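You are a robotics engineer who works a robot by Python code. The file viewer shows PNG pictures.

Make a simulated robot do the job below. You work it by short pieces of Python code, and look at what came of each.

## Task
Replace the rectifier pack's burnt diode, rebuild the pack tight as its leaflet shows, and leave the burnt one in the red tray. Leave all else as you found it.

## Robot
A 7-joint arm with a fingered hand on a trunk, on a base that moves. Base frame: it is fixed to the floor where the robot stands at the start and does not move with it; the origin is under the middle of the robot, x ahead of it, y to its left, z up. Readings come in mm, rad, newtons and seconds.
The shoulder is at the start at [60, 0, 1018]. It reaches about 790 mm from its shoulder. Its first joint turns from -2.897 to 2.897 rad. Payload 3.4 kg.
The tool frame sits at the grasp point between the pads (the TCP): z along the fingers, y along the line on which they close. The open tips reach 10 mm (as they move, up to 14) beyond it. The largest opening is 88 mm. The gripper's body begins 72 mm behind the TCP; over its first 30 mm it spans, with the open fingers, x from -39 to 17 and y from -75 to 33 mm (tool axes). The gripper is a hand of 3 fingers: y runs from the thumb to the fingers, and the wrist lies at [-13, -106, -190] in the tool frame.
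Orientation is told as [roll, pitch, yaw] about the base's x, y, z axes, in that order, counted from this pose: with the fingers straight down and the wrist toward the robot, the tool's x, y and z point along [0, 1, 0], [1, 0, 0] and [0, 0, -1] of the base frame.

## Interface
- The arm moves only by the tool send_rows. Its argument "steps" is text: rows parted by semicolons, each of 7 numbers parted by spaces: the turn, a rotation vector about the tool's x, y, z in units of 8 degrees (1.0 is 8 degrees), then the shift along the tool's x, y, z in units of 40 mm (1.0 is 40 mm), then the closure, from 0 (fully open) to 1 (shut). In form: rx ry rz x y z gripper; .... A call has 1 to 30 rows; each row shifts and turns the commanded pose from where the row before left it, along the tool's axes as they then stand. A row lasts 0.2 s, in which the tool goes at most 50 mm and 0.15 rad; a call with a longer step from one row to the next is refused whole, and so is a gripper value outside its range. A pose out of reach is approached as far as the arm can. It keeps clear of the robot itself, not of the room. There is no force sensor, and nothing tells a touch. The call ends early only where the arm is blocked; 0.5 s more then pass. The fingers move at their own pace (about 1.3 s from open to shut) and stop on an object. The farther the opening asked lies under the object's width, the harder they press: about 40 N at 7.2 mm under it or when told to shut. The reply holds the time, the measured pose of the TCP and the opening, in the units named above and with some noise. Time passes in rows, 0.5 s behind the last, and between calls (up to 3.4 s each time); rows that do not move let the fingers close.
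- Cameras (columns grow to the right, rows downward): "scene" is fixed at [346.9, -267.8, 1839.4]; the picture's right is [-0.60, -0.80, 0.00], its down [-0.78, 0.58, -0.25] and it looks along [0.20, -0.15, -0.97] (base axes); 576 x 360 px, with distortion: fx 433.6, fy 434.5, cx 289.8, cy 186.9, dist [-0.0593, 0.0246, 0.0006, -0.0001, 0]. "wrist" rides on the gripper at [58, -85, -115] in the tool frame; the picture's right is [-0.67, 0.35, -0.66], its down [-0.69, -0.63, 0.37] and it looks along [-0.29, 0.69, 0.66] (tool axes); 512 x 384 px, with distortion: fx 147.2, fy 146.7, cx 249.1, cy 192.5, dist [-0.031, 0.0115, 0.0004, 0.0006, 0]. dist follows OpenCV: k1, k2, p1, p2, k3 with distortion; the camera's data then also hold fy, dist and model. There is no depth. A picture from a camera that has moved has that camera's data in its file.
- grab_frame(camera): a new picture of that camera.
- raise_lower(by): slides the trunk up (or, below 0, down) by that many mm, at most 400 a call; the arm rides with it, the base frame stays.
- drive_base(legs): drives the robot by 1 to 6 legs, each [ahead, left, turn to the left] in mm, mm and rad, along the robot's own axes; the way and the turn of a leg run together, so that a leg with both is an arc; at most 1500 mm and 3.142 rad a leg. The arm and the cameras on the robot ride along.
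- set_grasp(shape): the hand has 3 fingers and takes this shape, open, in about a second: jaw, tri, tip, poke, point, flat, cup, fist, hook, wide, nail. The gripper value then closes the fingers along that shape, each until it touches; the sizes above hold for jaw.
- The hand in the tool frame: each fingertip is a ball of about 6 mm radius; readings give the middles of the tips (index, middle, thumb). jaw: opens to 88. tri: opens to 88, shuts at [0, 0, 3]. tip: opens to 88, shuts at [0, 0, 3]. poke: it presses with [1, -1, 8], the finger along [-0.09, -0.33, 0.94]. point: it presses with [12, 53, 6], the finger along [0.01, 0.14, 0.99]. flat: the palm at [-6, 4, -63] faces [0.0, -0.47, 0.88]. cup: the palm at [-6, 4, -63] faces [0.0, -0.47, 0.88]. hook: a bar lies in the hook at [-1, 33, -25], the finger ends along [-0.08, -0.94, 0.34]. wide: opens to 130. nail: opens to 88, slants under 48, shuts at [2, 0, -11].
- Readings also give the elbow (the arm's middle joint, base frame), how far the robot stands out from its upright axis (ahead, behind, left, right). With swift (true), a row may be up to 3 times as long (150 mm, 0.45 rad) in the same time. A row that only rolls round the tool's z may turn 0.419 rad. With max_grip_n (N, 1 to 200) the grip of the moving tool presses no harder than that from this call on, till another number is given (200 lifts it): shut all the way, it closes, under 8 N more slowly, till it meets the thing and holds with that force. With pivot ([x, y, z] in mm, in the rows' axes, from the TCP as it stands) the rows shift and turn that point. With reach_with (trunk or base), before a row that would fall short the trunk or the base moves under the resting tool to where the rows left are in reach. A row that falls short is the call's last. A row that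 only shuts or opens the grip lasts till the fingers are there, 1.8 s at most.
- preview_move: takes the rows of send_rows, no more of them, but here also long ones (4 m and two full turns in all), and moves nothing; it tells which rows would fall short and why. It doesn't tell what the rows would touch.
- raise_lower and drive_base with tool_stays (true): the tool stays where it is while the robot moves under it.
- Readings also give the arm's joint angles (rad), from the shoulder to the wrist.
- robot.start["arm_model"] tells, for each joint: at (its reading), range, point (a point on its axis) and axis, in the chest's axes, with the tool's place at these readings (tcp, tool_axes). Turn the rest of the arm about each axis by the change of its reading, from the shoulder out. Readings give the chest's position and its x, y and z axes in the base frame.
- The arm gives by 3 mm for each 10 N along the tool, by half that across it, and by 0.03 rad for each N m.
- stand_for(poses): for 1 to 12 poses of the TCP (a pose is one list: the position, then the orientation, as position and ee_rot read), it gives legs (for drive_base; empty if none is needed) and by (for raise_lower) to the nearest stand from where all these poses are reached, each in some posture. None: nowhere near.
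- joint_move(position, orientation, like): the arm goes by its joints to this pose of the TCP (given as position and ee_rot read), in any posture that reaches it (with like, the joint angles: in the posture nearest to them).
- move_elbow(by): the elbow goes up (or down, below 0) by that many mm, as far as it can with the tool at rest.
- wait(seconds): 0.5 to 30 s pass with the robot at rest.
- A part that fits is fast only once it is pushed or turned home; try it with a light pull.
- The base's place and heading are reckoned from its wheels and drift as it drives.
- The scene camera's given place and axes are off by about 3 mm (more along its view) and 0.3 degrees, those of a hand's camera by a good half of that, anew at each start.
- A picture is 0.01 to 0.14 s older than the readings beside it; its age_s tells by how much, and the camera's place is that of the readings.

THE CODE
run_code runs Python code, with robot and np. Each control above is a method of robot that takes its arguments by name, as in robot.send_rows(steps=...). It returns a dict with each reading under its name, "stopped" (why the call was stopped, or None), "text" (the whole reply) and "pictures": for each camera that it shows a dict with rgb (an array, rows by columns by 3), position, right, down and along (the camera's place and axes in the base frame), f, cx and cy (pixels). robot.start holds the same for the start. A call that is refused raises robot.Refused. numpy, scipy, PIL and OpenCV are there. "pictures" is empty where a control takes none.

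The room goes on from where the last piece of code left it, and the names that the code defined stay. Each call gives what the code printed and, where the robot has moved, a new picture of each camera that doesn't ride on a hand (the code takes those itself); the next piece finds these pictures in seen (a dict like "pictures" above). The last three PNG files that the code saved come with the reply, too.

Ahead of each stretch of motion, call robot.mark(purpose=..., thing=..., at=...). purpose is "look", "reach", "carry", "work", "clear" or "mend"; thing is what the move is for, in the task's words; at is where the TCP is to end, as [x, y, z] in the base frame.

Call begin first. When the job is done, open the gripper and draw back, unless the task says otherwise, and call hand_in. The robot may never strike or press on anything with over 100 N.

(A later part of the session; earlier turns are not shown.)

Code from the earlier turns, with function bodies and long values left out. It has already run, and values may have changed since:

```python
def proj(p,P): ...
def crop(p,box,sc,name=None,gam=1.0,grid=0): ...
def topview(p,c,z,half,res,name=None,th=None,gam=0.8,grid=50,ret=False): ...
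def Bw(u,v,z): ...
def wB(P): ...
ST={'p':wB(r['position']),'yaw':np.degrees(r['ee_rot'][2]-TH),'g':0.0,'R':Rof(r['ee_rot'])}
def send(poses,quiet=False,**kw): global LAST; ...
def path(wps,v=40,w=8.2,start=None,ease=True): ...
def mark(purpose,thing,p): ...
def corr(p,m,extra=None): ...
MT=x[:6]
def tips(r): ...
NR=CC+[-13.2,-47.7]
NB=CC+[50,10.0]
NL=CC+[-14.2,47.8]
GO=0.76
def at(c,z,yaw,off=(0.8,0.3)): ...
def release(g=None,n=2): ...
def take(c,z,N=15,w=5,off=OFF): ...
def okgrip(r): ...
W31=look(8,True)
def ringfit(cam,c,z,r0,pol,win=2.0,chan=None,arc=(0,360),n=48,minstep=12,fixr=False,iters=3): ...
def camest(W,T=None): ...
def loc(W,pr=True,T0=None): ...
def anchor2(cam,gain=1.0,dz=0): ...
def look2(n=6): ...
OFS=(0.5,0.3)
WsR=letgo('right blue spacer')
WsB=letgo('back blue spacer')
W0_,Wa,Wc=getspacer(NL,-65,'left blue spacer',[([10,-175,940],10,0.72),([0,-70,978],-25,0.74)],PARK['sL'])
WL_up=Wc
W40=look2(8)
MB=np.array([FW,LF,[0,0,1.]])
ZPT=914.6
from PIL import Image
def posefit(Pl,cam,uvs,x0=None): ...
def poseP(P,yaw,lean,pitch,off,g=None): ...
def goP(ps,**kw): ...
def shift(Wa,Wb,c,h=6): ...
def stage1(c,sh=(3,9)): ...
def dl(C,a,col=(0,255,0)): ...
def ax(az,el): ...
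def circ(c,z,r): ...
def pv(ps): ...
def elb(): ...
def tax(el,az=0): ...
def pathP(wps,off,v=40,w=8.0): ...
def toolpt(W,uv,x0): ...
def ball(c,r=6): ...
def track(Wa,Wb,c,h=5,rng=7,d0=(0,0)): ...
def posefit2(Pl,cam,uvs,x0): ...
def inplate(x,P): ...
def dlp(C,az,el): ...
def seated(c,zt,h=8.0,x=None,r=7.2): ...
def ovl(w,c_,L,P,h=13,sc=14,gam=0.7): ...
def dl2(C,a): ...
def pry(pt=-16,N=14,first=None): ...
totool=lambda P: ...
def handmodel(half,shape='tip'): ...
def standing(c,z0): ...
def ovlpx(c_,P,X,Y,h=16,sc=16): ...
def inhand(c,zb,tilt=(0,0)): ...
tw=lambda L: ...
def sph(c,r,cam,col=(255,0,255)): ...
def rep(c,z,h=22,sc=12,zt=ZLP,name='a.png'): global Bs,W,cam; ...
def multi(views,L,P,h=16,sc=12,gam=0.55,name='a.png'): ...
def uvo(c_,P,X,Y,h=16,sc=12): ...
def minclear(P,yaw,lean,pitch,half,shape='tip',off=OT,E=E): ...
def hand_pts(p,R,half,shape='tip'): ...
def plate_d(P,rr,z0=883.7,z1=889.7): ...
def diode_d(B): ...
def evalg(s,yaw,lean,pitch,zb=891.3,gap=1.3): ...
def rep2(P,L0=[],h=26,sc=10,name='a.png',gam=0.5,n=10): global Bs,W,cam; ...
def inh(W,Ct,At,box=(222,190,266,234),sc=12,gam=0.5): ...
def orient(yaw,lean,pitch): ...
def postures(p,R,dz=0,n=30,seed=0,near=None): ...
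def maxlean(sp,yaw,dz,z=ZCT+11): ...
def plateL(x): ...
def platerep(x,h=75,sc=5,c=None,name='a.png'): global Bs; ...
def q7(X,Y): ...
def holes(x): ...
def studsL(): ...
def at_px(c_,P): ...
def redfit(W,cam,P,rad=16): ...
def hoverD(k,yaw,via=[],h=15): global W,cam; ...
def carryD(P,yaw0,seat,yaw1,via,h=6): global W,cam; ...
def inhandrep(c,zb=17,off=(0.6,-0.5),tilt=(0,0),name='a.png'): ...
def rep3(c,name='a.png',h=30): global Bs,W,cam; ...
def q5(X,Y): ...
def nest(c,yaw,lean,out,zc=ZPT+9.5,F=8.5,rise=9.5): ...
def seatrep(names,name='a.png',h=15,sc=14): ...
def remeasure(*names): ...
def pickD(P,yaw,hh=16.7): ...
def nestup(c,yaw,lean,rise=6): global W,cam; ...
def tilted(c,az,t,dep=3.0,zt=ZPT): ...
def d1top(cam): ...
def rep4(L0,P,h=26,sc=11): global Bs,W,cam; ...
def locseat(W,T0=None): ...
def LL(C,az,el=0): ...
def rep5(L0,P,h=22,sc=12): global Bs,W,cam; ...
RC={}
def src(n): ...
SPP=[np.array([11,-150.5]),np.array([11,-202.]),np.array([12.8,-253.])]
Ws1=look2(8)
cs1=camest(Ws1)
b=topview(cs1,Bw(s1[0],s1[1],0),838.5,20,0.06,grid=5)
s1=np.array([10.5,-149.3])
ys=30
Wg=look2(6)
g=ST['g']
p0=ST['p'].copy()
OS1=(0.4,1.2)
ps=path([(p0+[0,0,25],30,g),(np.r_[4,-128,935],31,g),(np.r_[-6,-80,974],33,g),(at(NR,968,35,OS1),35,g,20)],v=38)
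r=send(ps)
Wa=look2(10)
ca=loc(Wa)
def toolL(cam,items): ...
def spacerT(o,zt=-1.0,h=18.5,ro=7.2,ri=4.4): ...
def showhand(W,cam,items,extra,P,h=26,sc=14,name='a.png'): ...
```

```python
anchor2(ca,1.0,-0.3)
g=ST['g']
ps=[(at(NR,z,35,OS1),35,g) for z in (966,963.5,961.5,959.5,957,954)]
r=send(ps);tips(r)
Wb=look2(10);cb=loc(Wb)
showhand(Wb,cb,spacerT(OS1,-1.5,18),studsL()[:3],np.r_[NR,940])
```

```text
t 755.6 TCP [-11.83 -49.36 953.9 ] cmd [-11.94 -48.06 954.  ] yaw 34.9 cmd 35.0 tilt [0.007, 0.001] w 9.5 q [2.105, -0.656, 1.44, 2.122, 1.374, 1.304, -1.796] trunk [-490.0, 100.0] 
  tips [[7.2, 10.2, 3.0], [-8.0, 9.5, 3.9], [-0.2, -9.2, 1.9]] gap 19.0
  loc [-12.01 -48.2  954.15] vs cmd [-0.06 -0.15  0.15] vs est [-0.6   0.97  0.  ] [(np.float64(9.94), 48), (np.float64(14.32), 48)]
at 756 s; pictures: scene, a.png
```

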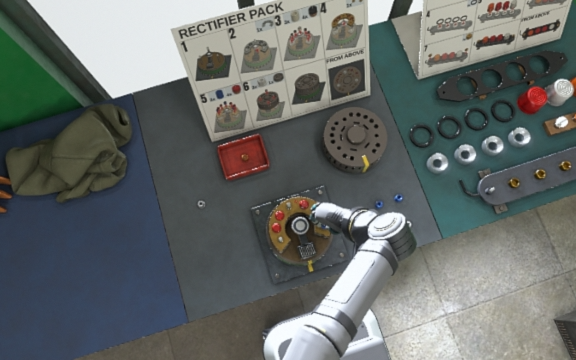

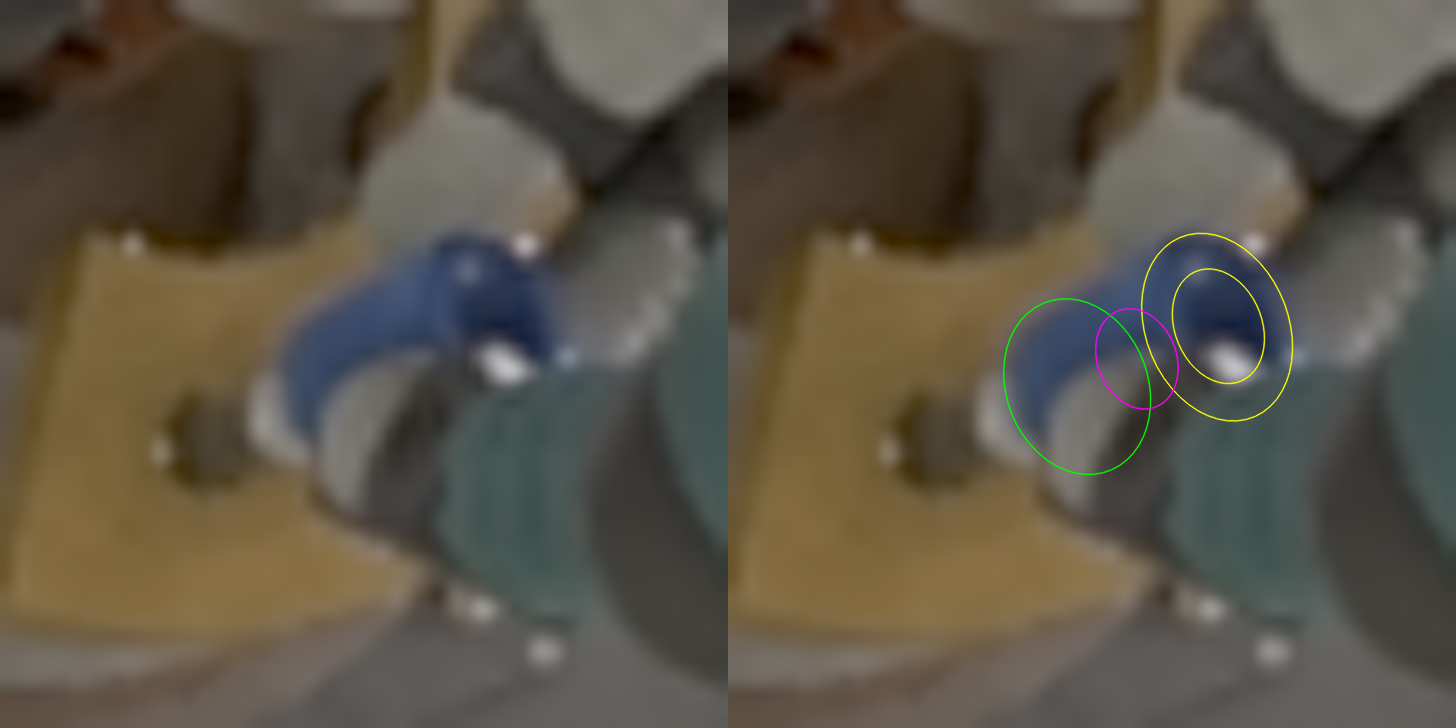

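```python
g=ST['g']
r=send([(at(NR,z,35,OS1),35,g) for z in (949,942,936,932.8,931.3)]);tips(r)
Wc1=look2(6);cc1=loc(Wc1)
mark('clear','blue spacer',at(NR,962,35,OS1))
release(GO)
s2=np.array([10.65,-200.9])
p0=ST['p'].copy()
r=send([(p0+[0,0,d],35,GO) for d in (6,18,32)],quiet=True)
mark('reach','blue spacer',at(s2,836,14,OS1))
ps=path([(np.r_[-8,-85,968],31,GO),(np.r_[4,-165,925],20,0.72),(at(s2,880,14,OS1),14,0.72),(at(s2,860,14,OS1),14,0.72,20)],v=38)
print(pv(ps));assert pv(ps).startswith('every')
r=send(ps);assert 'short' not in r['text']
Ws2=look2(8);cs2=camest(Ws2);print(Ws2['est'],Ws2['cmd'])
def findsp(cam,s):
    out=[]
    for pol,r0,ch in((1,4.4,(0,0,1)),(-1,7.3,(-1,0,1))):
        f=ringfit(cam,s,838.3,r0,pol,2.0,chan=ch,minstep=6);print(f);out.append(f)
    return out
f2=findsp(cs2,s2)
b=topview(cs2,Bw(s2[0],s2[1],0),838.3,20,0.06,grid=5);Image.fromarray(b).save('b.png')
Image.fromarray(np.hstack([ovl(Wc1,cc1,[],np.r_[NR,925],h=30,sc=10,gam=0.6),crop(Ws2,(90,30,290,230),3,gam=0.7)])).save('a.png')
```

```text
t 756.8 TCP [-11.83 -49.05 931.6 ] cmd [-11.94 -48.06 931.3 ] yaw 34.9 cmd 35.0 tilt [0.007, -0.001] w 9.5 q [2.149, -0.653, 1.515, 2.155, 1.412, 1.258, -1.852] trunk [-490.0, 100.0] 
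  tips [[7.2, 10.2, 3.0], [-8.3, 9.0, 3.4], [-0.1, -9.0, 2.3]] gap 18.6
  loc [-12.49 -48.52 932.43] vs cmd [-0.55 -0.47  1.13] vs est [-1.08 -0.56  0.  ] [(np.float64(9.87), 48), (np.float64(14.49), 48)]
every row is in reach
t 761.4 TCP [  10.58 -202.35  859.3 ] cmd [   9.58 -201.58  860.  ] yaw 14.0 cmd 14.0 tilt [0.003, 0.0] w 25.5 q [2.848, -0.852, 1.922, 1.946, 1.642, 1.187, -1.901] trunk [-490.0, 100.0] 
[  10.52 -202.39  859.59] [   9.58 -201.58  860.  ]
(array([  12.29, -201.65]), np.float64(4.277871325967219), np.float64(0.2209472911767607), 45)
(array([  12.95, -201.2 ]), np.float64(7.185596496909358), np.float64(0.22071949685038517), 34)
at 761 s; pictures: scene, b.png, a.png
```

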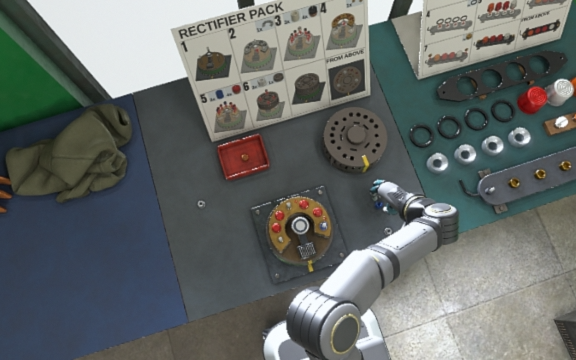

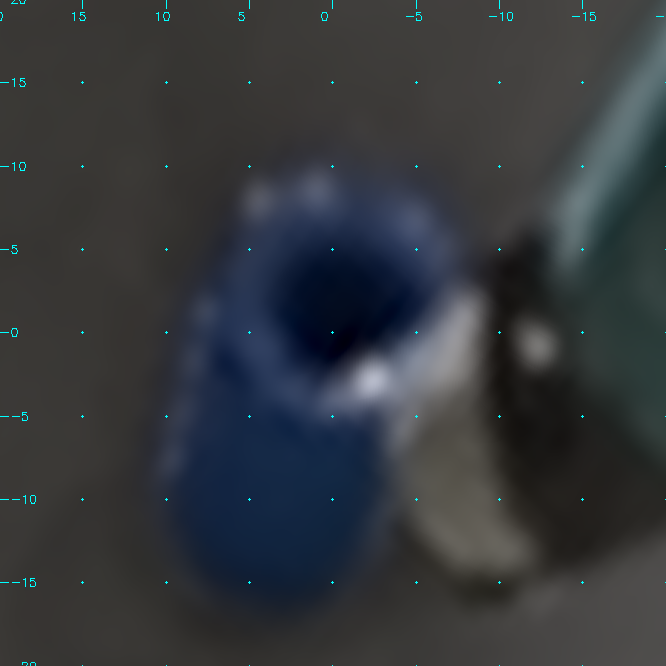

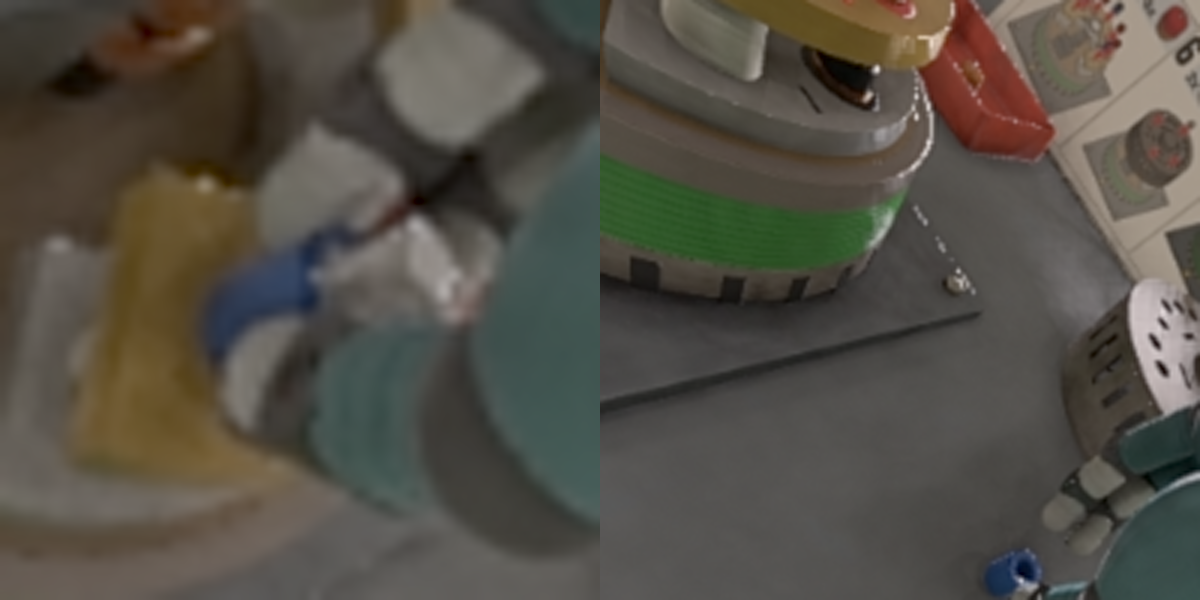

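```python
ST['p']=Ws2['est'].copy();s2=np.array([12.3,-201.5])
print('s3',ringfit(cs2,np.array([12,-251.5]),838.3,4.2,1,2.0,chan=(0,0,1),minstep=6))
ys=8
ps=path([(at(s2,835.6,ys,OS1),ys,0.72,10)])
print(pv(ps));assert pv(ps).startswith('every')
r=send(ps);assert 'short' not in r['text']
mark('carry','blue spacer',at(NB,931.5,14,OS1))
r=take(s2,835.6,N=10,w=4,off=OS1);print(okgrip(r));assert okgrip(r)
Wg2=look2(6);print(Wg2['est'],Wg2['cmd'])
g=ST['g'];p0=ST['p'].copy()
ps=path([(p0+[0,0,25],ys,g),(np.r_[25,-150,935],10,g),(np.r_[45,-70,976],12,g),(np.r_[50,-12,975],14,g),(at(NB,968,14,OS1),14,g,20)],v=38)
assert pv(ps).startswith('every')
r=send(ps);tips(r);assert 'short' not in r['text']
Wa2=look2(10);ca2=loc(Wa2)
showhand(Wa2,ca2,spacerT(OS1,-1.5,18),studsL()[:3],np.r_[NB,950])
crop(Ws2,(40,0,240,130),7,'b.png',gam=0.6)
crop(Wa2,(60,130,290,330),5,'c.png',gam=0.7)
```

```text
s3 (array([  13.11, -251.66]), np.float64(3.9748461812696245), np.float64(0.19205307371747815), 48)
every row is in reach
t 762.5 TCP [  11.68 -202.18  835.6 ] cmd [  11.17 -202.06  835.6 ] yaw 7.8 cmd 8.0 tilt [0.003, 0.0] w 25.5 q [2.836, -0.883, 1.958, 1.991, 1.737, 1.105, -1.88] trunk [-490.0, 100.0] 
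  tips [[7.1, 10.5, 2.8], [-8.6, 9.1, 3.1], [0.9, -9.9, 2.0]] gap 19.7
True
[  11.36 -202.26  835.52] [  11.17 -202.06  835.6 ]
t 766.6 TCP [ 52.97  10.12 966.4 ] cmd [ 50.94   9.98 968.  ] yaw 14.1 cmd 14.0 tilt [-0.002, 0.0] w 9.6 q [1.906, -0.799, 1.443, 2.016, 1.431, 1.047, -1.216] trunk [-490.0, 100.0] 
  tips [[7.9, 8.6, 3.2], [-8.6, 9.1, 3.1], [-1.2, -9.8, 2.6]] gap 18.6
  loc [ 51.5   11.77 966.93] vs cmd [ 0.56  1.79 -1.07] vs est [-0.89  0.8   0.  ] [(np.float64(9.66), 48), (np.float64(14.57), 47)]
at 767 s; pictures: scene, a.png, b.png, c.png
```

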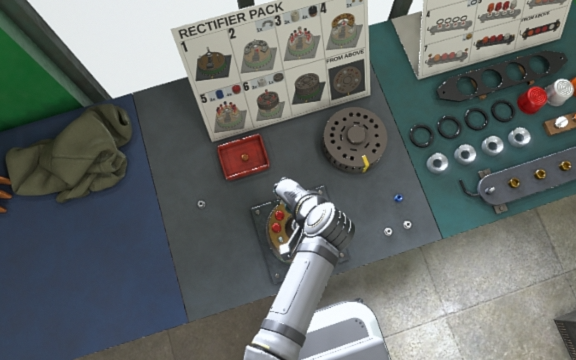

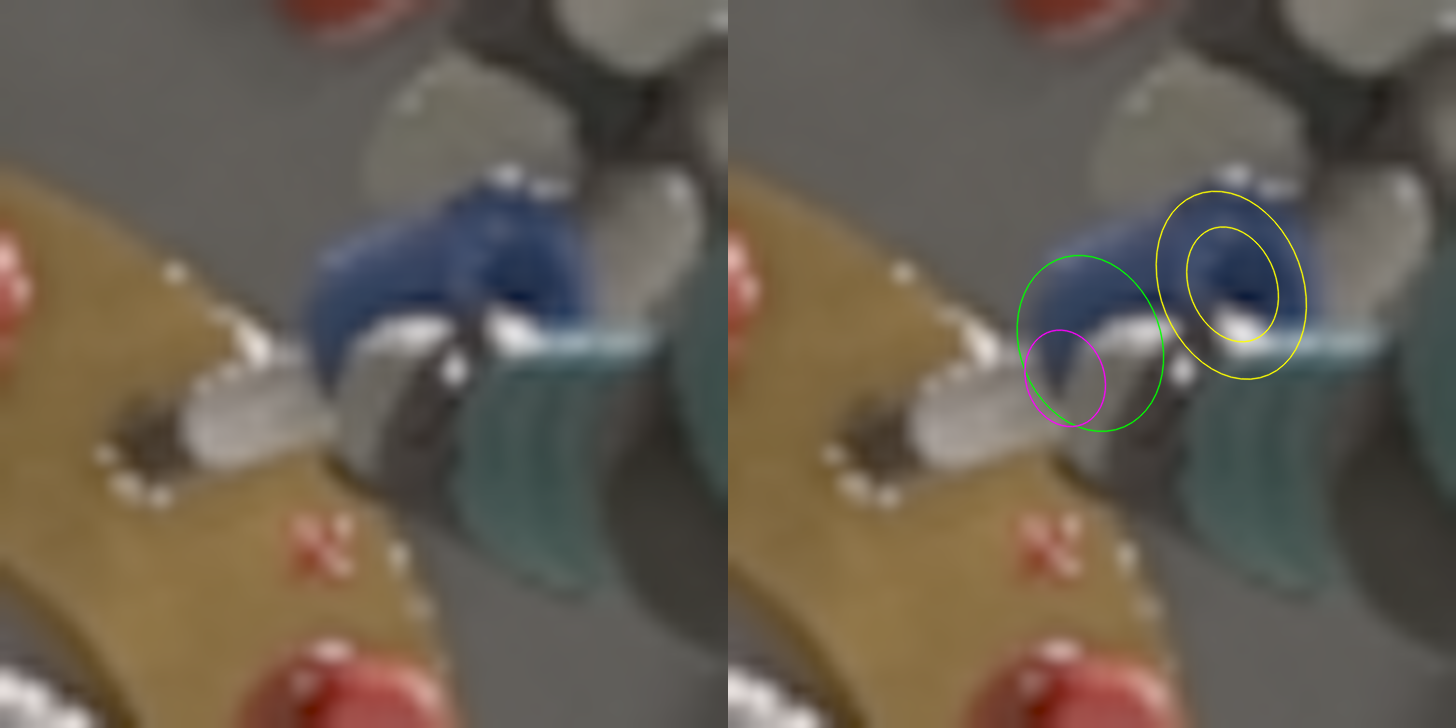

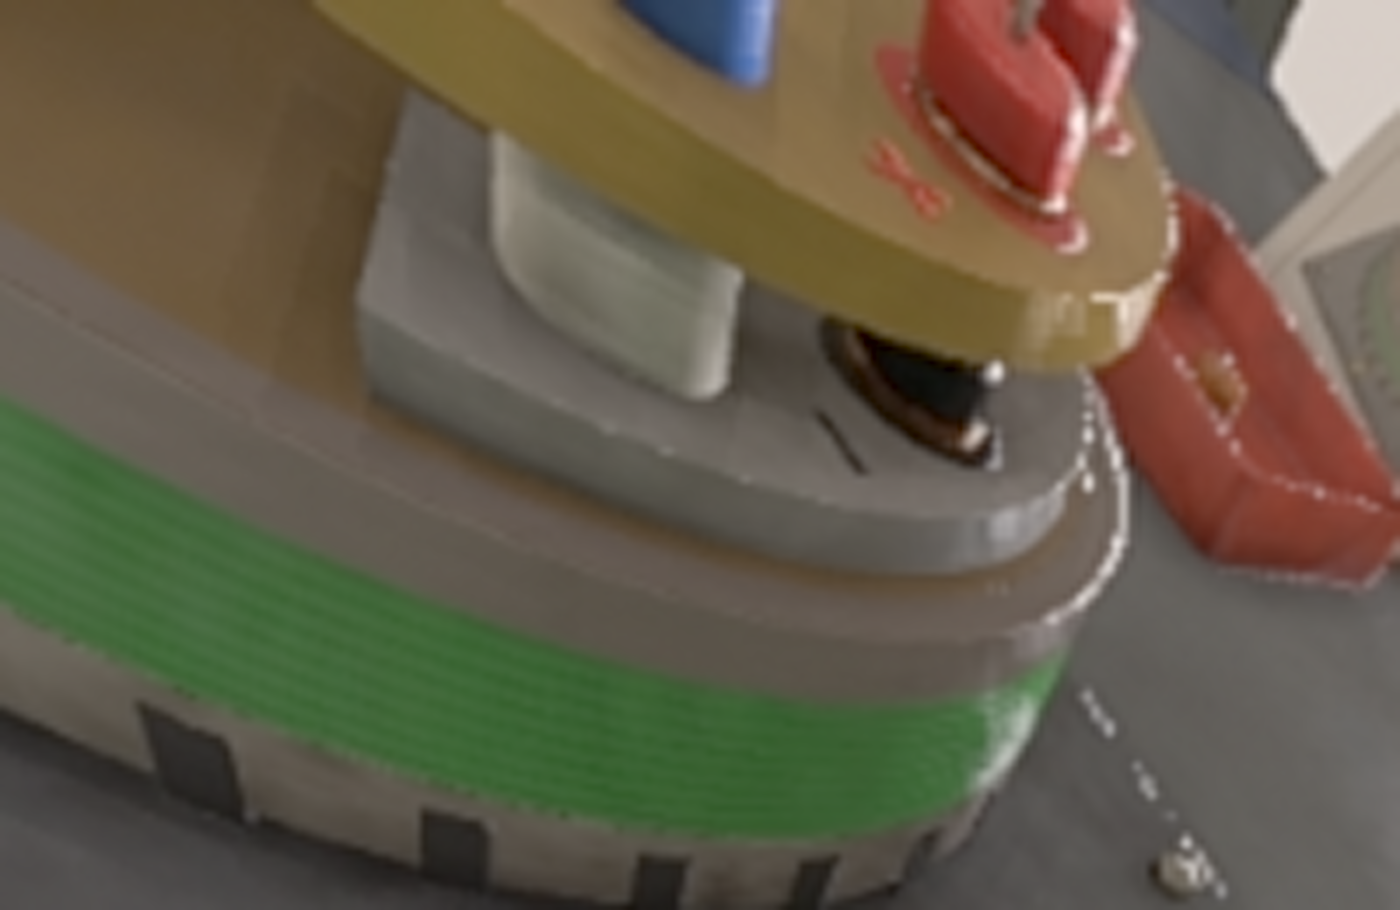

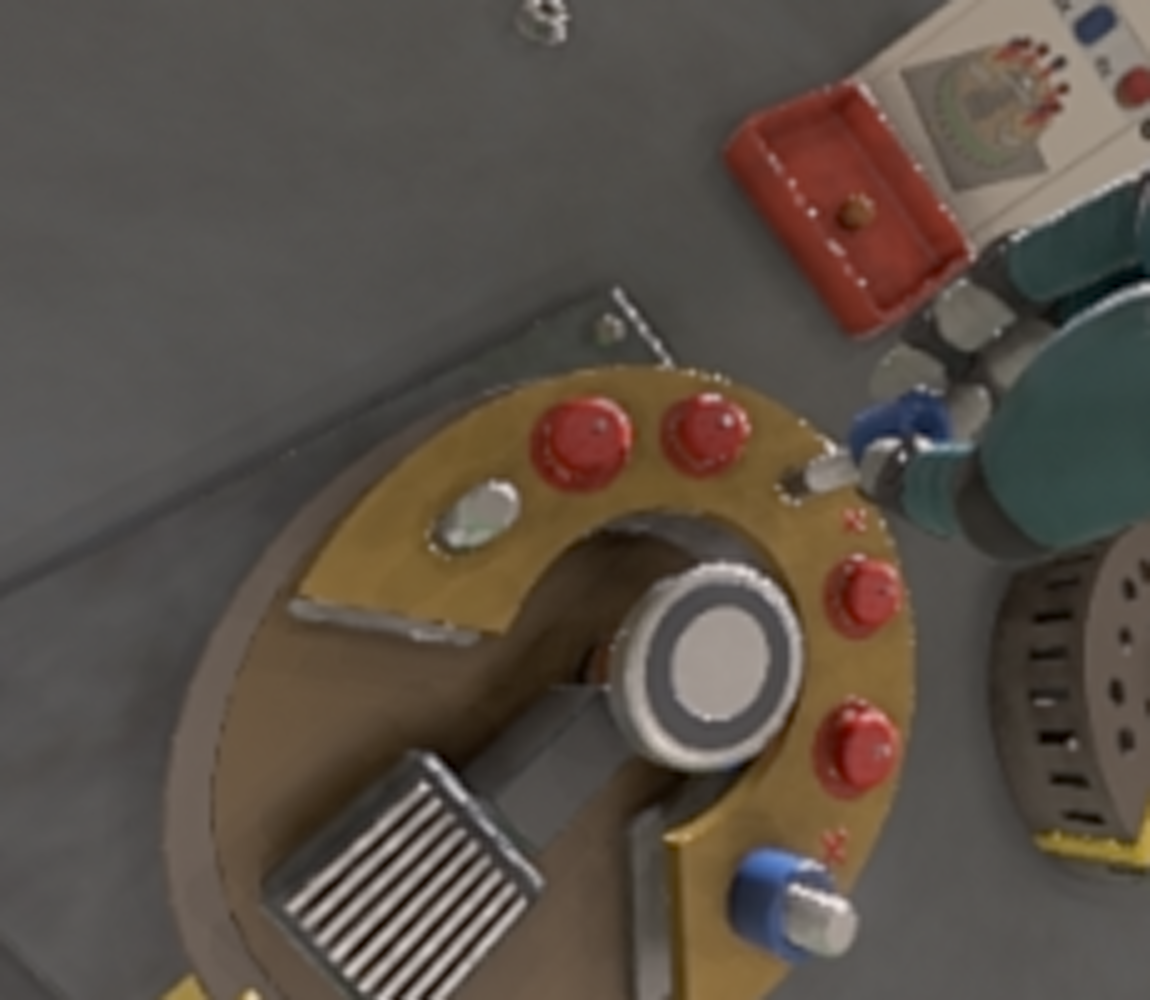

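```python
for k,v in list(globals().items()):
    if isinstance(v,dict) and 'rgb' in v and 'cmd' in v and 'true' not in v:
        c_=np.array(v['cmd'])
        if c_[2]<935 or np.linalg.norm(c_[:2])>110: print(k,c_,round(float(v.get('yaw',0))),wB(v['position']).round(),end=' | ')
```

```text
W2 [ -40. -130.  995.] 0 [ -93.  -42. 1110.] | We [ -58.93 -152.06  831.3 ] 20 [-159. -127.  947.] | ce [ -58.93 -152.06  831.3 ] 20 [-161. -129.  947.] | Wf [ -58.93 -152.06  829.1 ] 20 [-159. -126.  945.] | cf [ -58.93 -152.06  829.1 ] 20 [-161. -129.  944.] | Wg [  10.49 -149.88  836.  ] 30 [ -92. -143.  952.] | cg [ -58.93 -152.06  851.1 ] 20 [-161. -129.  967.] | We2 [ -59.66 -200.94  829.3 ] 20 [-159. -176.  945.] | Wg2 [  11.17 -202.06  835.6 ] 8 [ -81. -157.  951.] | Wb2 [ 48.45 -22.99 908.5 ] 36 [ -55.  -27. 1024.] | We3 [ -59.73 -250.75  829.3 ] 20 [-160. -227.  945.] | Wg3 [ 152.53 -148.53  885.3 ] 28 [  50. -140. 1001.] | Wk2 [ 47.66 -22.97 918.61] 20 [ -46.   -6. 1041.] | ce2 [ -58.93 -152.06  831.3 ] 20 [-161. -129.  949.] | Wk6 [ 170.  -195.   884.3] -45 [ 150.  -94. 1000.] | Wk7 [ 170.  -195.   884.3] -45 [ 150.  -94. 1000.] | Wk8 [ 170.  -195.   884.3] -45 [ 150.  -94. 1000.] | Wk9 [ 170.  -195.   886.8] -45 [ 150.  -94. 1002.] | WsR [  10.04 -150.58  861.3 ] 35 [ -93. -152.  977.] | WsB [   9.89 -200.57  861.3 ] 20 [ -90. -176.  977.] | WsL [   9.7 -250.5  861.3] 0 [ -75. -193.  977.] | W42 [ 44.21   4.66 924.6 ] 98 [  -1.  -88. 1040.] | W43 [ 44.21   4.66 924.6 ] 98 [  -1.  -88. 1040.] | W44 [ 44.21   4.66 934.6 ] 98 [  -1.  -88. 1050.] | W45 [ 44.21   4.66 934.6 ] 98 [  -1.  -88. 1050.] | W51 [ 44.82  21.48 925.62] 10 [ -46.   47. 1048.] | W52 [ 44.82  21.48 924.42] 10 [ -47.   47. 1047.] | W54 [ 176.12 -192.64  914.57] 50 [  24. -176.  891.] | c54 [ 176.12 -192.64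  914.57] 50 [  25. -182.  892.] | W55 [ 176.12 -192.64  900.57] 50 [  24. -176.  877.] | c55 [ 176.12 -192.64  900.57] 50 [  24. -180.  880.] | W56 [ 176.12 -192.64  898.17] 50 [  24. -177.  874.] | c56 [ 176.12 -192.64  898.17] 50 [  25. -181.  875.] | W57 [ 176.12 -192.64  924.17] 50 [  24. -177.  901.] | c57 [ 176.12 -192.64  924.17] 50 [  24. -180.  901.] | W60 [ -59. -150.  856.] 20 [-159. -126.  972.] | c60 [ -59. -150.  856.] 20 [-163. -128.  972.] | W62 [ 50.62  23.53 925.64] 49 [   9.  -54. 1053.] | W63 [ 44.54  28.79 914.17] 49 [   3.  -49. 1041.] | Wp1 [ 44.8  -24.22 910.2 ] 38 [ -58.  -32. 1025.] | Wp2 [ 47.63 -24.43 920.76] 60 [ -56. -102. 1006.] | Wp3 [ 45.33 -24.02 903.79] 40 [ -49.  -46. 1024.] | Wp4 [ 44.02 -23.88 926.78] 46 [ -44.  -57. 1049.] | Wq1 [ 16.56  49.12 924.4 ] 49 [ -83.   22. 1040.] | Wq4 [ 16.88  49.44 933.9 ] 74 [ -62.  -17. 1049.] | Wq6 [ 24.11 -45.16 923.6 ] 92 [ -31. -132. 1039.] | Wr2 [ 52.31 -20.75 925.02] 104 [  12. -120. 1037.] | Wr4 [ 123.66 -184.91  893.14] 50 [ -30. -167.  888.] | Wr5 [ 115.5  -178.1   921.46] 50 [ -38. -161.  932.] | Ws0 [ 31.36  -4.   933.21] 78 [ -61.  -72. 1037.] | Ws1 [  11.04 -150.08  862.  ] 35 [ -91. -152.  978.] | cs1 [  11.04 -150.08  862.  ] 35 [ -94. -156.  977.] | Ws2 [   9.58 -201.58  860.  ] 14 [ -87. -166.  975.] | cs2 [   9.58 -201.58  860.  ] 14 [ -89. -169.  975.] | Ws3 [ 31.6   -3.87 926.71] 78 [ -61.  -72. 1030.] | Ws4 [ 31.6   -3.87 926.71] 78 [ -61.  -72. 1030.] | Ws5 [ 32.48  -4.06 931.61] 78 [ -22.  -79. 1055.] | Ws6 [ 32.48  -4.06 931.61] 78 [ -22.  -79. 1055.] | Ws8 [118.96 201.69 845.58] 78 [ 50. 129. 964.] | cs8 [118.96 201.69 845.58] 78 [ 51. 125. 964.] | Ws9 [118.76 201.73 834.61] 78 [ 41. 131. 948.] | cs9 [118.76 201.73 834.61] 78 [ 41. 127. 950.] | Ws10 [116.66 201.77 850.62] 78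 [ 31. 132. 959.] | cs10 [116.66 201.77 850.62] 78 [ 32. 129. 958.] | Ws11 [114.43 199.13 867.38] 78 [ 26.  99. 944.] | cs11 [114.43 199.13 867.38] 78 [ 26.  95. 944.] | Wb0 [ 48.45 -22.79 916.7 ] 36 [ -55.  -27. 1032.] | Wb1 [ 48.45 -22.99 897.5 ] 36 [ -55.  -27. 1013.] | Wb3 [ 46.4  -24.47 899.84] 36 [-77. -43. 992.] | Wb4 [ 48.22 -23.15 912.  ] 36 [ -61.  -31. 1021.] | Wb5 [ 48.45 -22.99 897.8 ] 36 [ -55.  -26. 1013.] | Wb6 [ 51.09 -26.62 900.08] 36 [ -20.  -75. 1029.] | Wb7 [ 48.84 -23.53 912.65] 36 [ -42.  -43. 1036.] | Wb8 [ 47.14 -22.05 912.96] 36 [ -69.  -17. 1014.] | Wb9 [ 48.65 -22.69 897.8 ] 36 [ -54.  -27. 1013.] | Wb10 [ 46.11 -25.51 902.37] 47 [-84. -80. 966.] | Wb11 [ 48.24 -23.01 914.86] 38 [ -67.  -39. 1017.] | Wb12 [ 48.68 -22.67 915.  ] 38 [ -54.  -30. 1031.] | Wb13 [ 48.58 -22.47 900.5 ] 38 [ -54.  -30. 1016.] | Wb14 [ 48.26 -22.54 907.5 ] 20 [ -51.    2. 1023.] | Wb15 [ 46.39 -24.05 901.3 ] 36 [-79. -45. 989.] | Wb16 [ 50.23 -23.44 928.53] 33 [ -54.  -25. 1042.] | Wb18 [ 47.35 -22.72 890.32] 16 [ -47.   -3. 1011.] | Wb19 [ 47.35 -22.72 882.52] 16 [ -47.   -3. 1003.] | Wb20 [ 48.64 -23.16 889.98] 16 [-78.  -9. 977.] | Wb21 [ 49.43 -25.73 915.39] 16 [ -58.   -8. 1025.] | Wt0 [220.3  71.4 826.7] 53 [122.  38. 942.] | ct0 [220.3  71.4 826.7] 53 [121.  34. 941.] | Wt1 [210.3  71.4 893.7] 53 [ 112.   38. 1009.] | ct1 [210.3  71.4 893.7] 53 [ 111.   33. 1010.] | Wu0 [ -1.62 186.03 853.  ] 38 [-105.  178.  968.] | cu0 [ -1.62 186.03 853.  ] 38 [-107.  175.  969.] | Wu1 [ -1.94 183.84 835.  ] 38 [-105.  176.  950.] | cu1 [ -1.94 183.84 835.  ] 38 [-107.  172.  952.] | Wu2 [ -1.94 183.84 862.  ] 38 [-105.  176.  977.] | Wu3 [ 47.76 -22.76 915.7 ] 38 [ -55.  -31. 1031.] | Wu4 [ 47.26 -22.76 901.2 ] 38 [ -56.  -30. 1016.] | Wu5 [ 47.26 -22.76 897.2 ] 38 [ -56.  -31.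 1012.] | Wu6 [ 47.26 -22.76 914.7 ] 38 [ -56.  -31. 1030.] | Wg0 [ 21.97 -11.38 892.54] 54 [ -54.  -76. 1011.] | Wg1 [ 21.97 -12.88 901.54] 54 [ -54.  -77. 1020.] | Wg4 [ 152.78 -148.8   885.29] 26 [  48. -135.  998.] | Wg5 [ 148.06 -145.37  885.66] -20 [  66. -123. 1015.] | Wg6 [ 148.88 -135.86  894.39] 50 [  -4. -117.  911.] | Wg7 [ 149.38 -136.86  886.39] 50 [  -3. -118.  903.] | camg7 [ 149.38 -136.86  886.39] 50 [  -5. -122.  904.] | Wh0 [115.93 198.53 857.16] 78 [ 41. 128. 973.] | camh0 [115.93 198.53 857.16] 78 [ 45. 125. 973.] | Wh1 [115.57 198.97 836.62] 78 [ 42. 124. 950.] | Wh2 [115.82 198.95 858.62] 78 [ 56. 123. 979.] | Wh6 [ 29.32  -4.68 922.06] 77 [ -44.  -77. 1038.] | Wh7 [ 28.89  -4.53 914.56] 77 [ -62.  -72. 1020.] | Wj0 [ 151.55 -136.97  889.3 ] 18 [  53. -110. 1005.] | Wj2 [ 22.56 -46.9  918.3 ] 48 [ -77.  -72. 1034.] | Wj3 [ 23.41 -47.67 915.22] 48 [ -70.  -79. 1034.] | Wj4 [ 21.33 -48.58 922.78] 48 [ -67.  -86. 1044.] | Wl2 [ 41.45  36.87 918.96] 14 [ -52.   80. 1035.] | Wm2 [ 23.83  32.2  924.02] -16 [ -35.  136. 1022.] | Wm3 [ 24.13  32.2  923.22] -16 [ -36.  136. 1020.] | Wm5 [ 33.47  36.27 925.  ] -74 [  56.  137. 1040.] | Wm6 [ 32.27  35.87 924.4 ] -74 [  55.  137. 1039.] | Wm7 [ 37.27  39.37 929.9 ] -74 [  61.  140. 1045.] | Wm8 [124.39 148.85 837.2 ] -74 [156. 246. 953.] | Wn0 [114.5  147.41 831.18] -58 [ 51. 208. 958.] | Wn1 [116.7  146.91 829.44] -58 [ 54. 208. 957.] | Wn2 [107.52 140.2  840.32] 20 [-16. 229. 869.] | Wn3 [107.52 140.2  832.72] 20 [-15. 230. 861.] | camn3 [107.52 140.2  832.72] 20 [-18. 228. 862.] | Wo2 [ 40.05  34.26 916.83] 16 [ -55.   71. 1033.] | Wo3 [ 36.98  33.68 917.83] 16 [ -61.   70. 1032.] | Wo4 [ 37.83  32.66 925.01] 16 [ -60.   67. 1039.] | Wo5 [ 37.86  34.18 926.17] 16 [ -60.   69. 1041.] | Wo6 [ 37.6   33.64 923.2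 ] 16 [ -61.   65. 1038.] | Wc1 [-11.94 -48.06 931.3 ] 35 [-115.  -50. 1047.] |
at 767 s; pictures: none, as the robot has not moved
```

```python
def cmpv(ws,P,h=22,sc=16,name='a.png',gam=0.6):
    out=[]
    for w in ws:
        c_=camest(w) if 'est' in w else corr(w,MT)
        out.append(ovl(w,c_,[],P,h=h,sc=sc,gam=gam))
    m=min(o.shape[0] for o in out);Image.fromarray(np.hstack([o[:m] for o in out])).save(name)
def fixbox(w,box,sc=9): return crop(w,box,sc,gam=0.6)
print(proj(camest(WsB),Bw(*RC['D4'],920)),proj(cs2,Bw(*RC['D4'],920)),proj(camest(WsR),Bw(*RC['D4'],920)),proj(cs1,Bw(*RC['D4'],920)))
Image.fromarray(np.hstack([fixbox(WsB,(140,0,220,70)),fixbox(Ws2,(140,0,220,70))])).save('a.png')
Image.fromarray(np.hstack([fixbox(WsR,(170,0,250,90)),fixbox(Ws1,(170,0,250,90))])).save('b.png')
```

```text
[199.7   27.54] [181.02  14.95] [252.16  94.17] [252.34  93.8 ]
at 767 s; pictures: a.png, b.png
```

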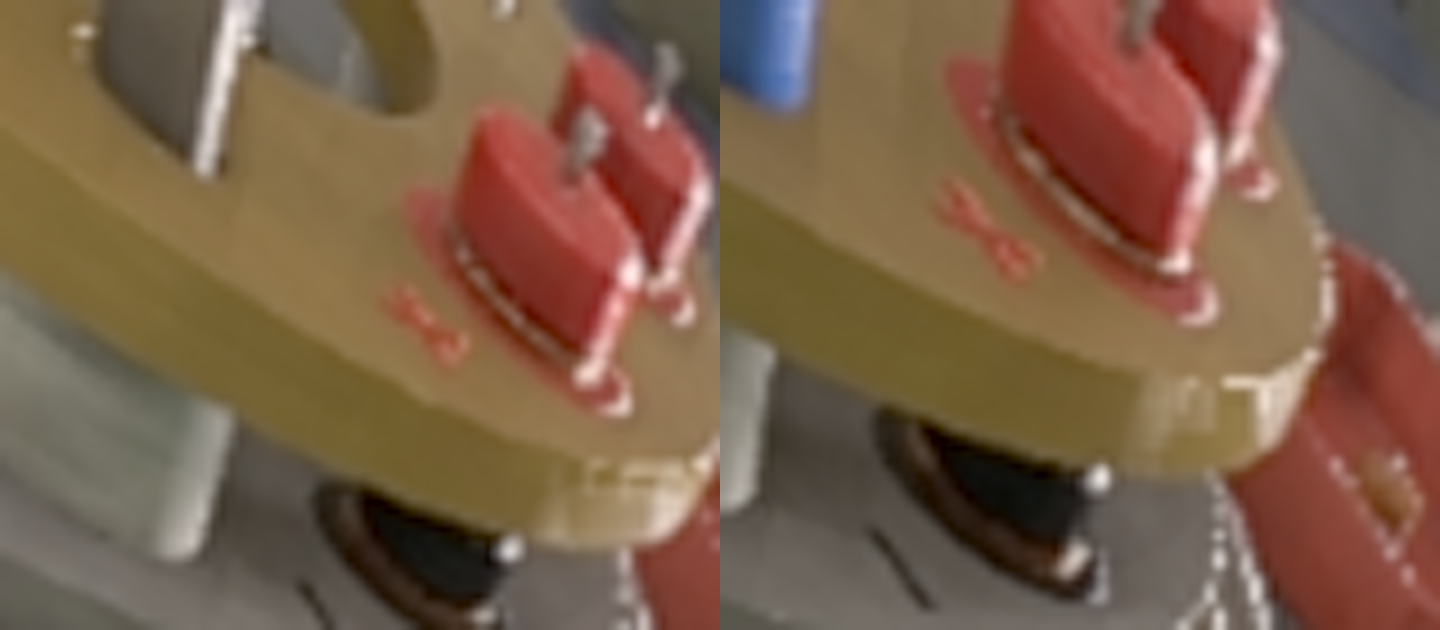

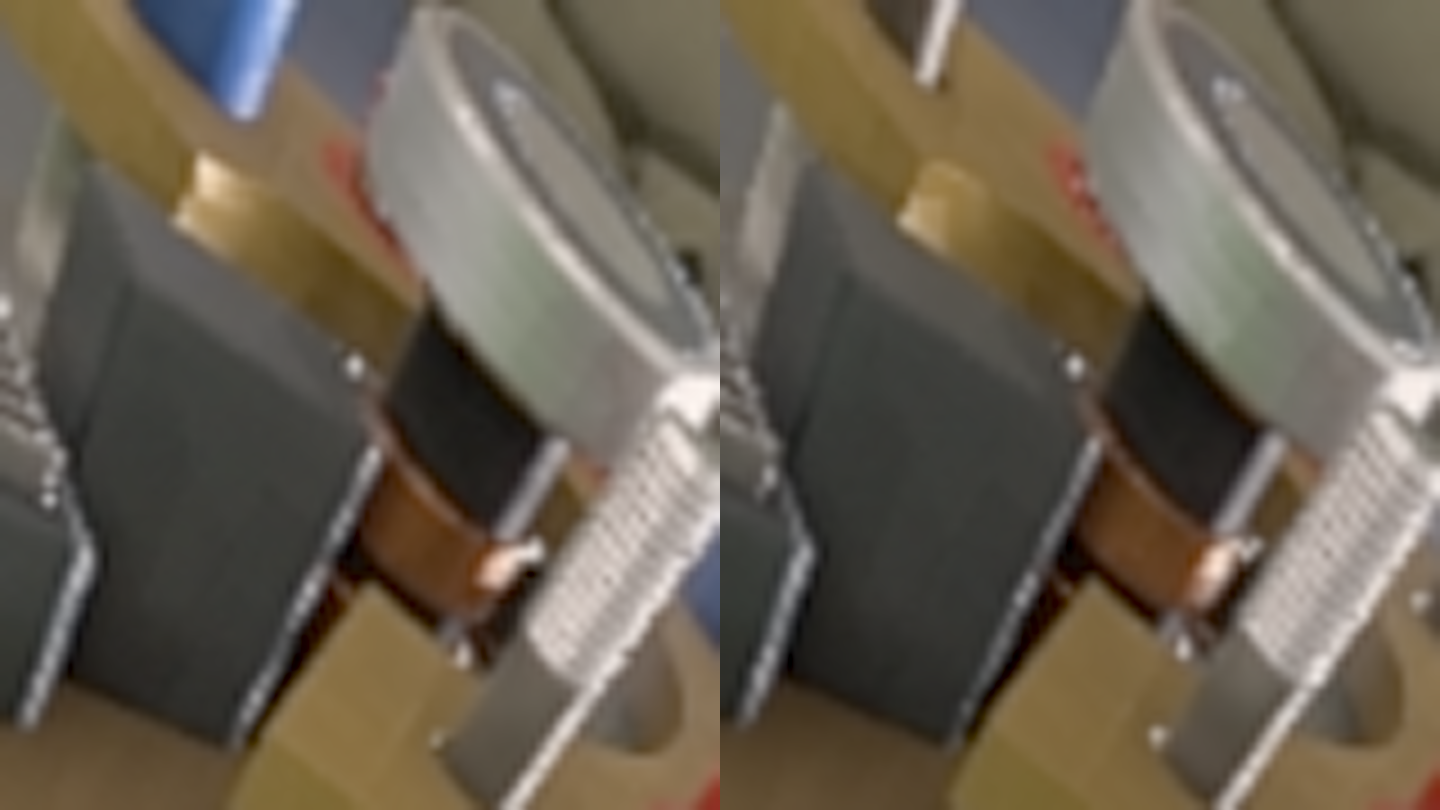

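```python
anchor2(ca2,1.0,0.8)
g=ST['g']
ps=[(at(NB,z,14,OS1),14,g) for z in (965.5,963,961,959,956.5,953)]
r=send(ps);tips(r)
Wb_=look2(10);cb_=loc(Wb_)
showhand(Wb_,cb_,spacerT(OS1,-2.8,18),studsL()[:3],np.r_[NB,940])
```

```text
t 768.2 TCP [ 50.23   8.86 952.7 ] cmd [ 50.94   9.98 953.  ] yaw 14.1 cmd 14.0 tilt [0.0, 0.0] w 9.6 q [1.918, -0.794, 1.477, 2.046, 1.461, 1.019, -1.257] trunk [-490.0, 100.0] 
  tips [[7.9, 8.6, 3.2], [-8.6, 9.1, 3.1], [-1.8, -9.2, 2.0]] gap 18.0
  loc [ 49.98   9.56 953.5 ] vs cmd [-0.96 -0.42  0.5 ] vs est [-0.44  0.11  0.  ] [(np.float64(9.61), 48), (np.float64(14.63), 47)]
at 768 s; pictures: scene, a.png
```

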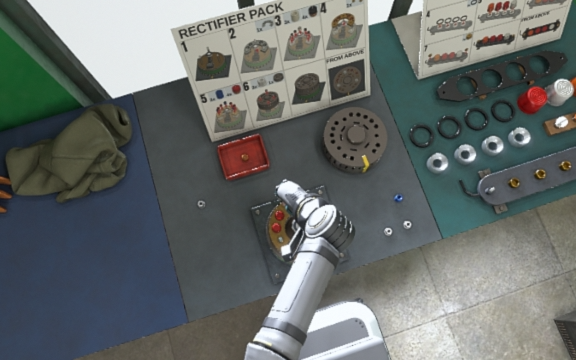

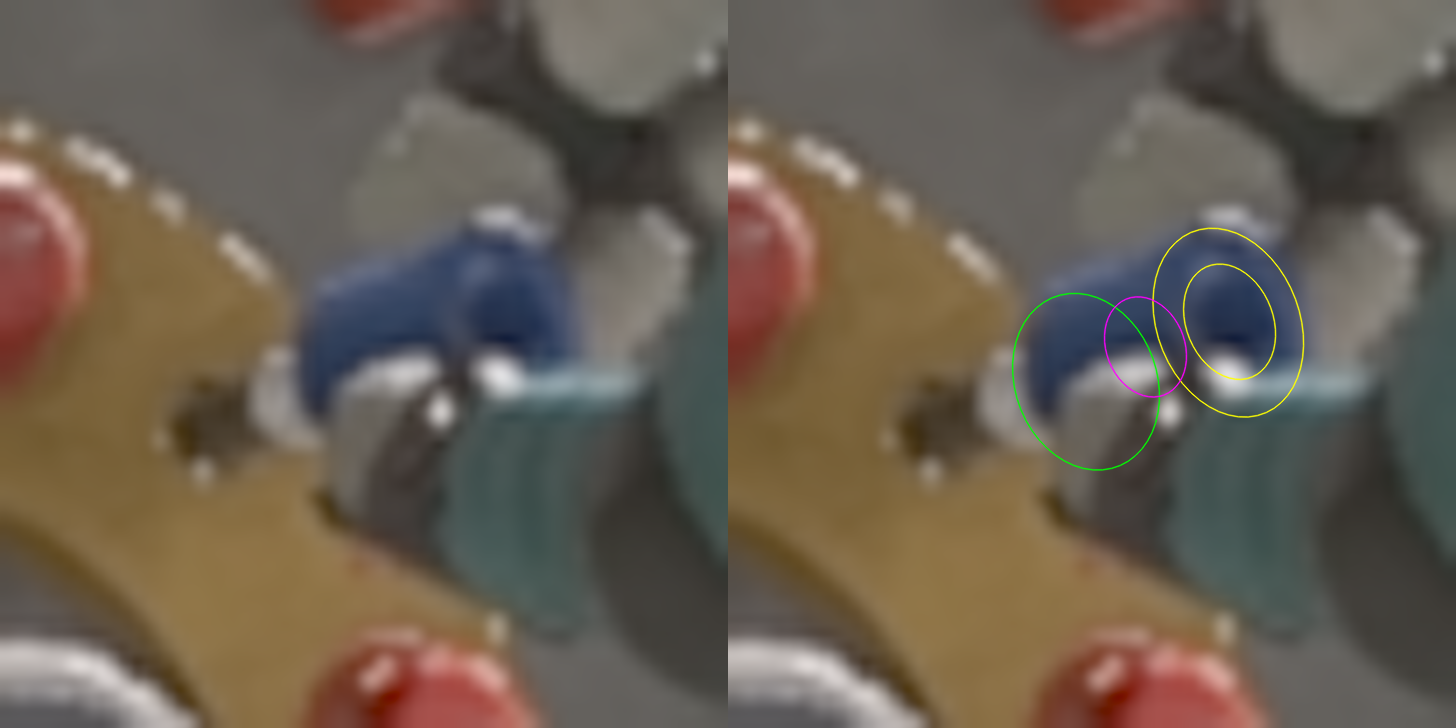

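```python
g=ST['g'];anchor2(cb_,0.6)
r=send([(at(NB,z,14,OS1),14,g) for z in (948,941,935,931.8,930.3)]);tips(r)
Wc2=look2(6);cc2=loc(Wc2)
mark('clear','blue spacer',at(NB,962,14,OS1))
release(GO)
s3=np.array([12.4,-251.6])
p0=ST['p'].copy()
r=send([(p0+[0,0,d],14,GO) for d in (6,19,35)],quiet=True)
mark('reach','blue spacer',at(s3,836,-22,OS1))
ps=path([(np.r_[46,-40,972],7,GO),(np.r_[28,-150,955],-8,0.72),(at(s3,888,-22,OS1),-22,0.72),(at(s3,860,-22,OS1),-22,0.72,20)],v=40)
print(pv(ps));assert pv(ps).startswith('every')
r=send(ps);assert 'short' not in r['text']
Ws3_=look2(8);cs3=camest(Ws3_);print(Ws3_['est'],Ws3_['cmd'])
f3=findsp(cs3,s3)
b=topview(cs3,Bw(s3[0],s3[1],0),838.3,20,0.06,grid=5);Image.fromarray(b).save('b.png')
Image.fromarray(np.hstack([ovl(Wc2,cc2,[],np.r_[NB,925],h=30,sc=10,gam=0.6),crop(Ws3_,(90,30,290,230),3,gam=0.7)])).save('a.png')
```

```text
t 769.5 TCP [ 50.53   8.01 931.7 ] cmd [ 50.94   9.98 930.3 ] yaw 14.1 cmd 14.0 tilt [0.0, 0.0] w 9.8 q [1.951, -0.813, 1.543, 2.073, 1.527, 0.988, -1.312] trunk [-490.0, 100.0] 
  tips [[7.4, 10.4, 2.7], [-8.6, 9.1, 3.1], [0.3, -10.1, 2.1]] gap 19.9
  loc [ 50.13  10.29 931.86] vs cmd [-0.81  0.31  1.56] vs est [-1.07  1.8   0.  ] [(np.float64(9.7), 48), (np.float64(14.84), 46)]
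every row is in reach
t 774.8 TCP [  10.82 -253.17  858.2 ] cmd [  11.14 -251.52  860.  ] yaw -21.9 cmd -22.0 tilt [-0.002, 0.006] w 25.3 q [2.749, -0.911, 1.833, 1.997, 1.73, 0.867, -1.4] trunk [-490.0, 100.0] 
[  10.76 -253.13  858.35] [  11.14 -251.52  860.  ]
(array([  13.68, -250.2 ]), np.float64(4.29248304763373), np.float64(0.2839479248740684), 43)
(array([  13.15, -251.94]), np.float64(6.799404922039793), np.float64(0.09744908250091378), 33)
at 775 s; pictures: scene, b.png, a.png
```

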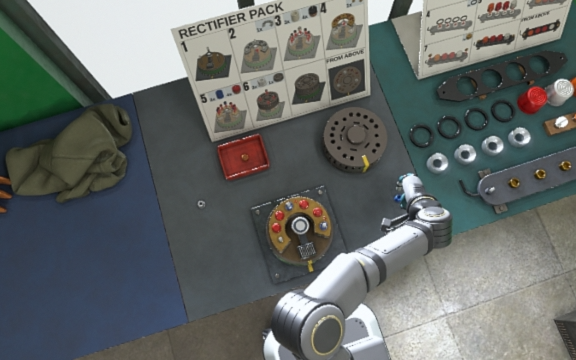

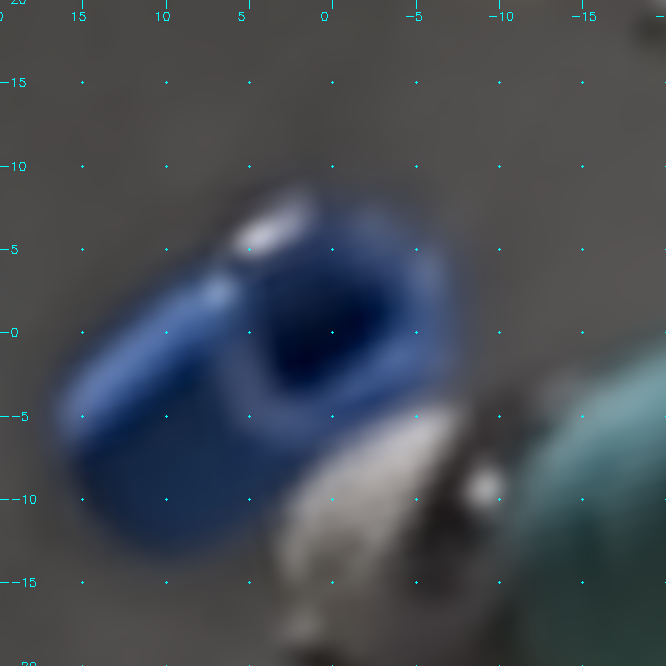

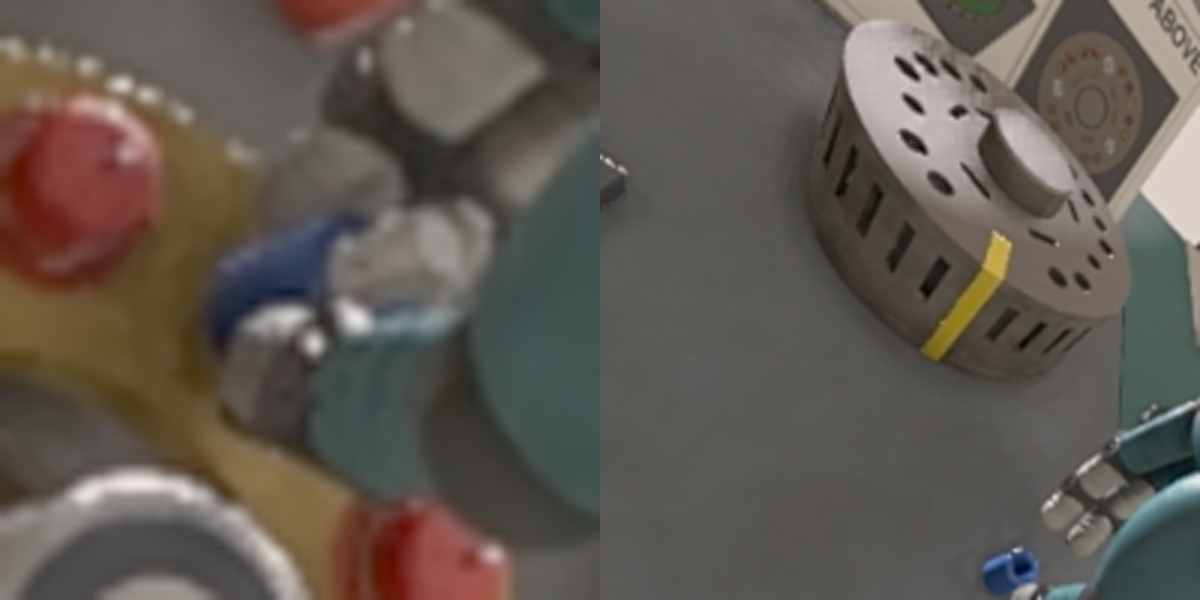

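```python
ST['p']=Ws3_['est'].copy();s3=np.array([13.2,-251.6])
ys=-25
ps=path([(at(s3,835.8,ys,OS1),ys,0.72,10)])
print(pv(ps));assert pv(ps).startswith('every')
r=send(ps);assert 'short' not in r['text']
mark('carry','blue spacer',at(NL,931.5,-65,OS1))
r=take(s3,835.8,N=10,w=4,off=OS1);print(okgrip(r));assert okgrip(r)
Wg3_=look2(6);print(Wg3_['est'],Wg3_['cmd'])
g=ST['g'];p0=ST['p'].copy()
ps=path([(p0+[0,0,25],ys,g),(np.r_[8,-190,935],-33,g),(np.r_[0,-90,980],-46,g),(np.r_[-10,25,977],-62,g),(at(NL,968,-65,OS1),-65,g,20)],v=40)
print(pv(ps));assert pv(ps).startswith('every')
r=send(ps);tips(r);assert 'short' not in r['text']
Wa3=look2(10);ca3=loc(Wa3)
showhand(Wa3,ca3,spacerT(OS1,-2.5,18),studsL()[:3],np.r_[NL,950])
multi([(Wa3,ca3),(W0_,loc(W0_)),(WL_up,loc(WL_up))],seated(RC['D1'],ZPT,9.5),np.r_[RC['D1'],ZPT+5],h=12,sc=16,gam=0.7,name='b.png')
crop(Wa3,(60,100,290,300),5,'c.png',gam=0.7)
```

```text
every row is in reach
t 775.9 TCP [  12.3  -252.55  836.3 ] cmd [  11.94 -251.46  835.8 ] yaw -25.2 cmd -25.0 tilt [0.001, 0.005] w 25.3 q [2.752, -0.951, 1.883, 2.009, 1.805, 0.812, -1.389] trunk [-490.0, 100.0] 
  tips [[6.9, 11.0, 2.9], [-7.7, 11.7, 3.2], [0.2, -11.3, 2.2]] gap 22.6
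True
[  12.36 -251.41  836.78] [  11.94 -251.46  835.8 ]
every row is in reach
t 780.3 TCP [-12.87  50.18 971.  ] cmd [-13.06  49.38 968.  ] yaw -65.0 cmd -65.0 tilt [0.0, 0.001] w 11.3 q [1.538, -1.222, 1.292, 1.976, 0.71, 1.189, 0.763] trunk [-490.0, 100.0] 
  tips [[6.7, 10.5, 2.5], [-6.2, 9.4, 2.8], [1.5, -10.9, 2.3]] gap 20.9
  loc [-14.3   52.46 971.51] vs cmd [-1.24  3.08  3.51] vs est [-1.45  1.92  0.  ] [(np.float64(11.22), 17), (np.float64(14.34), 23)]
  loc [-12.76  46.97 968.11] vs cmd [ 0.01 -1.55  0.11] vs est [-1.9   0.55  0.  ] [(np.float64(9.28), 21), (np.float64(14.6), 23)]
  loc [-11.75  46.91 973.9 ] vs cmd [ 1.02 -1.61 -0.6 ] vs est [-1.06  0.5   0.  ] [(np.float64(8.94), 24), (np.float64(13.61), 26)]
at 780 s; pictures: scene, a.png, b.png, c.png
```

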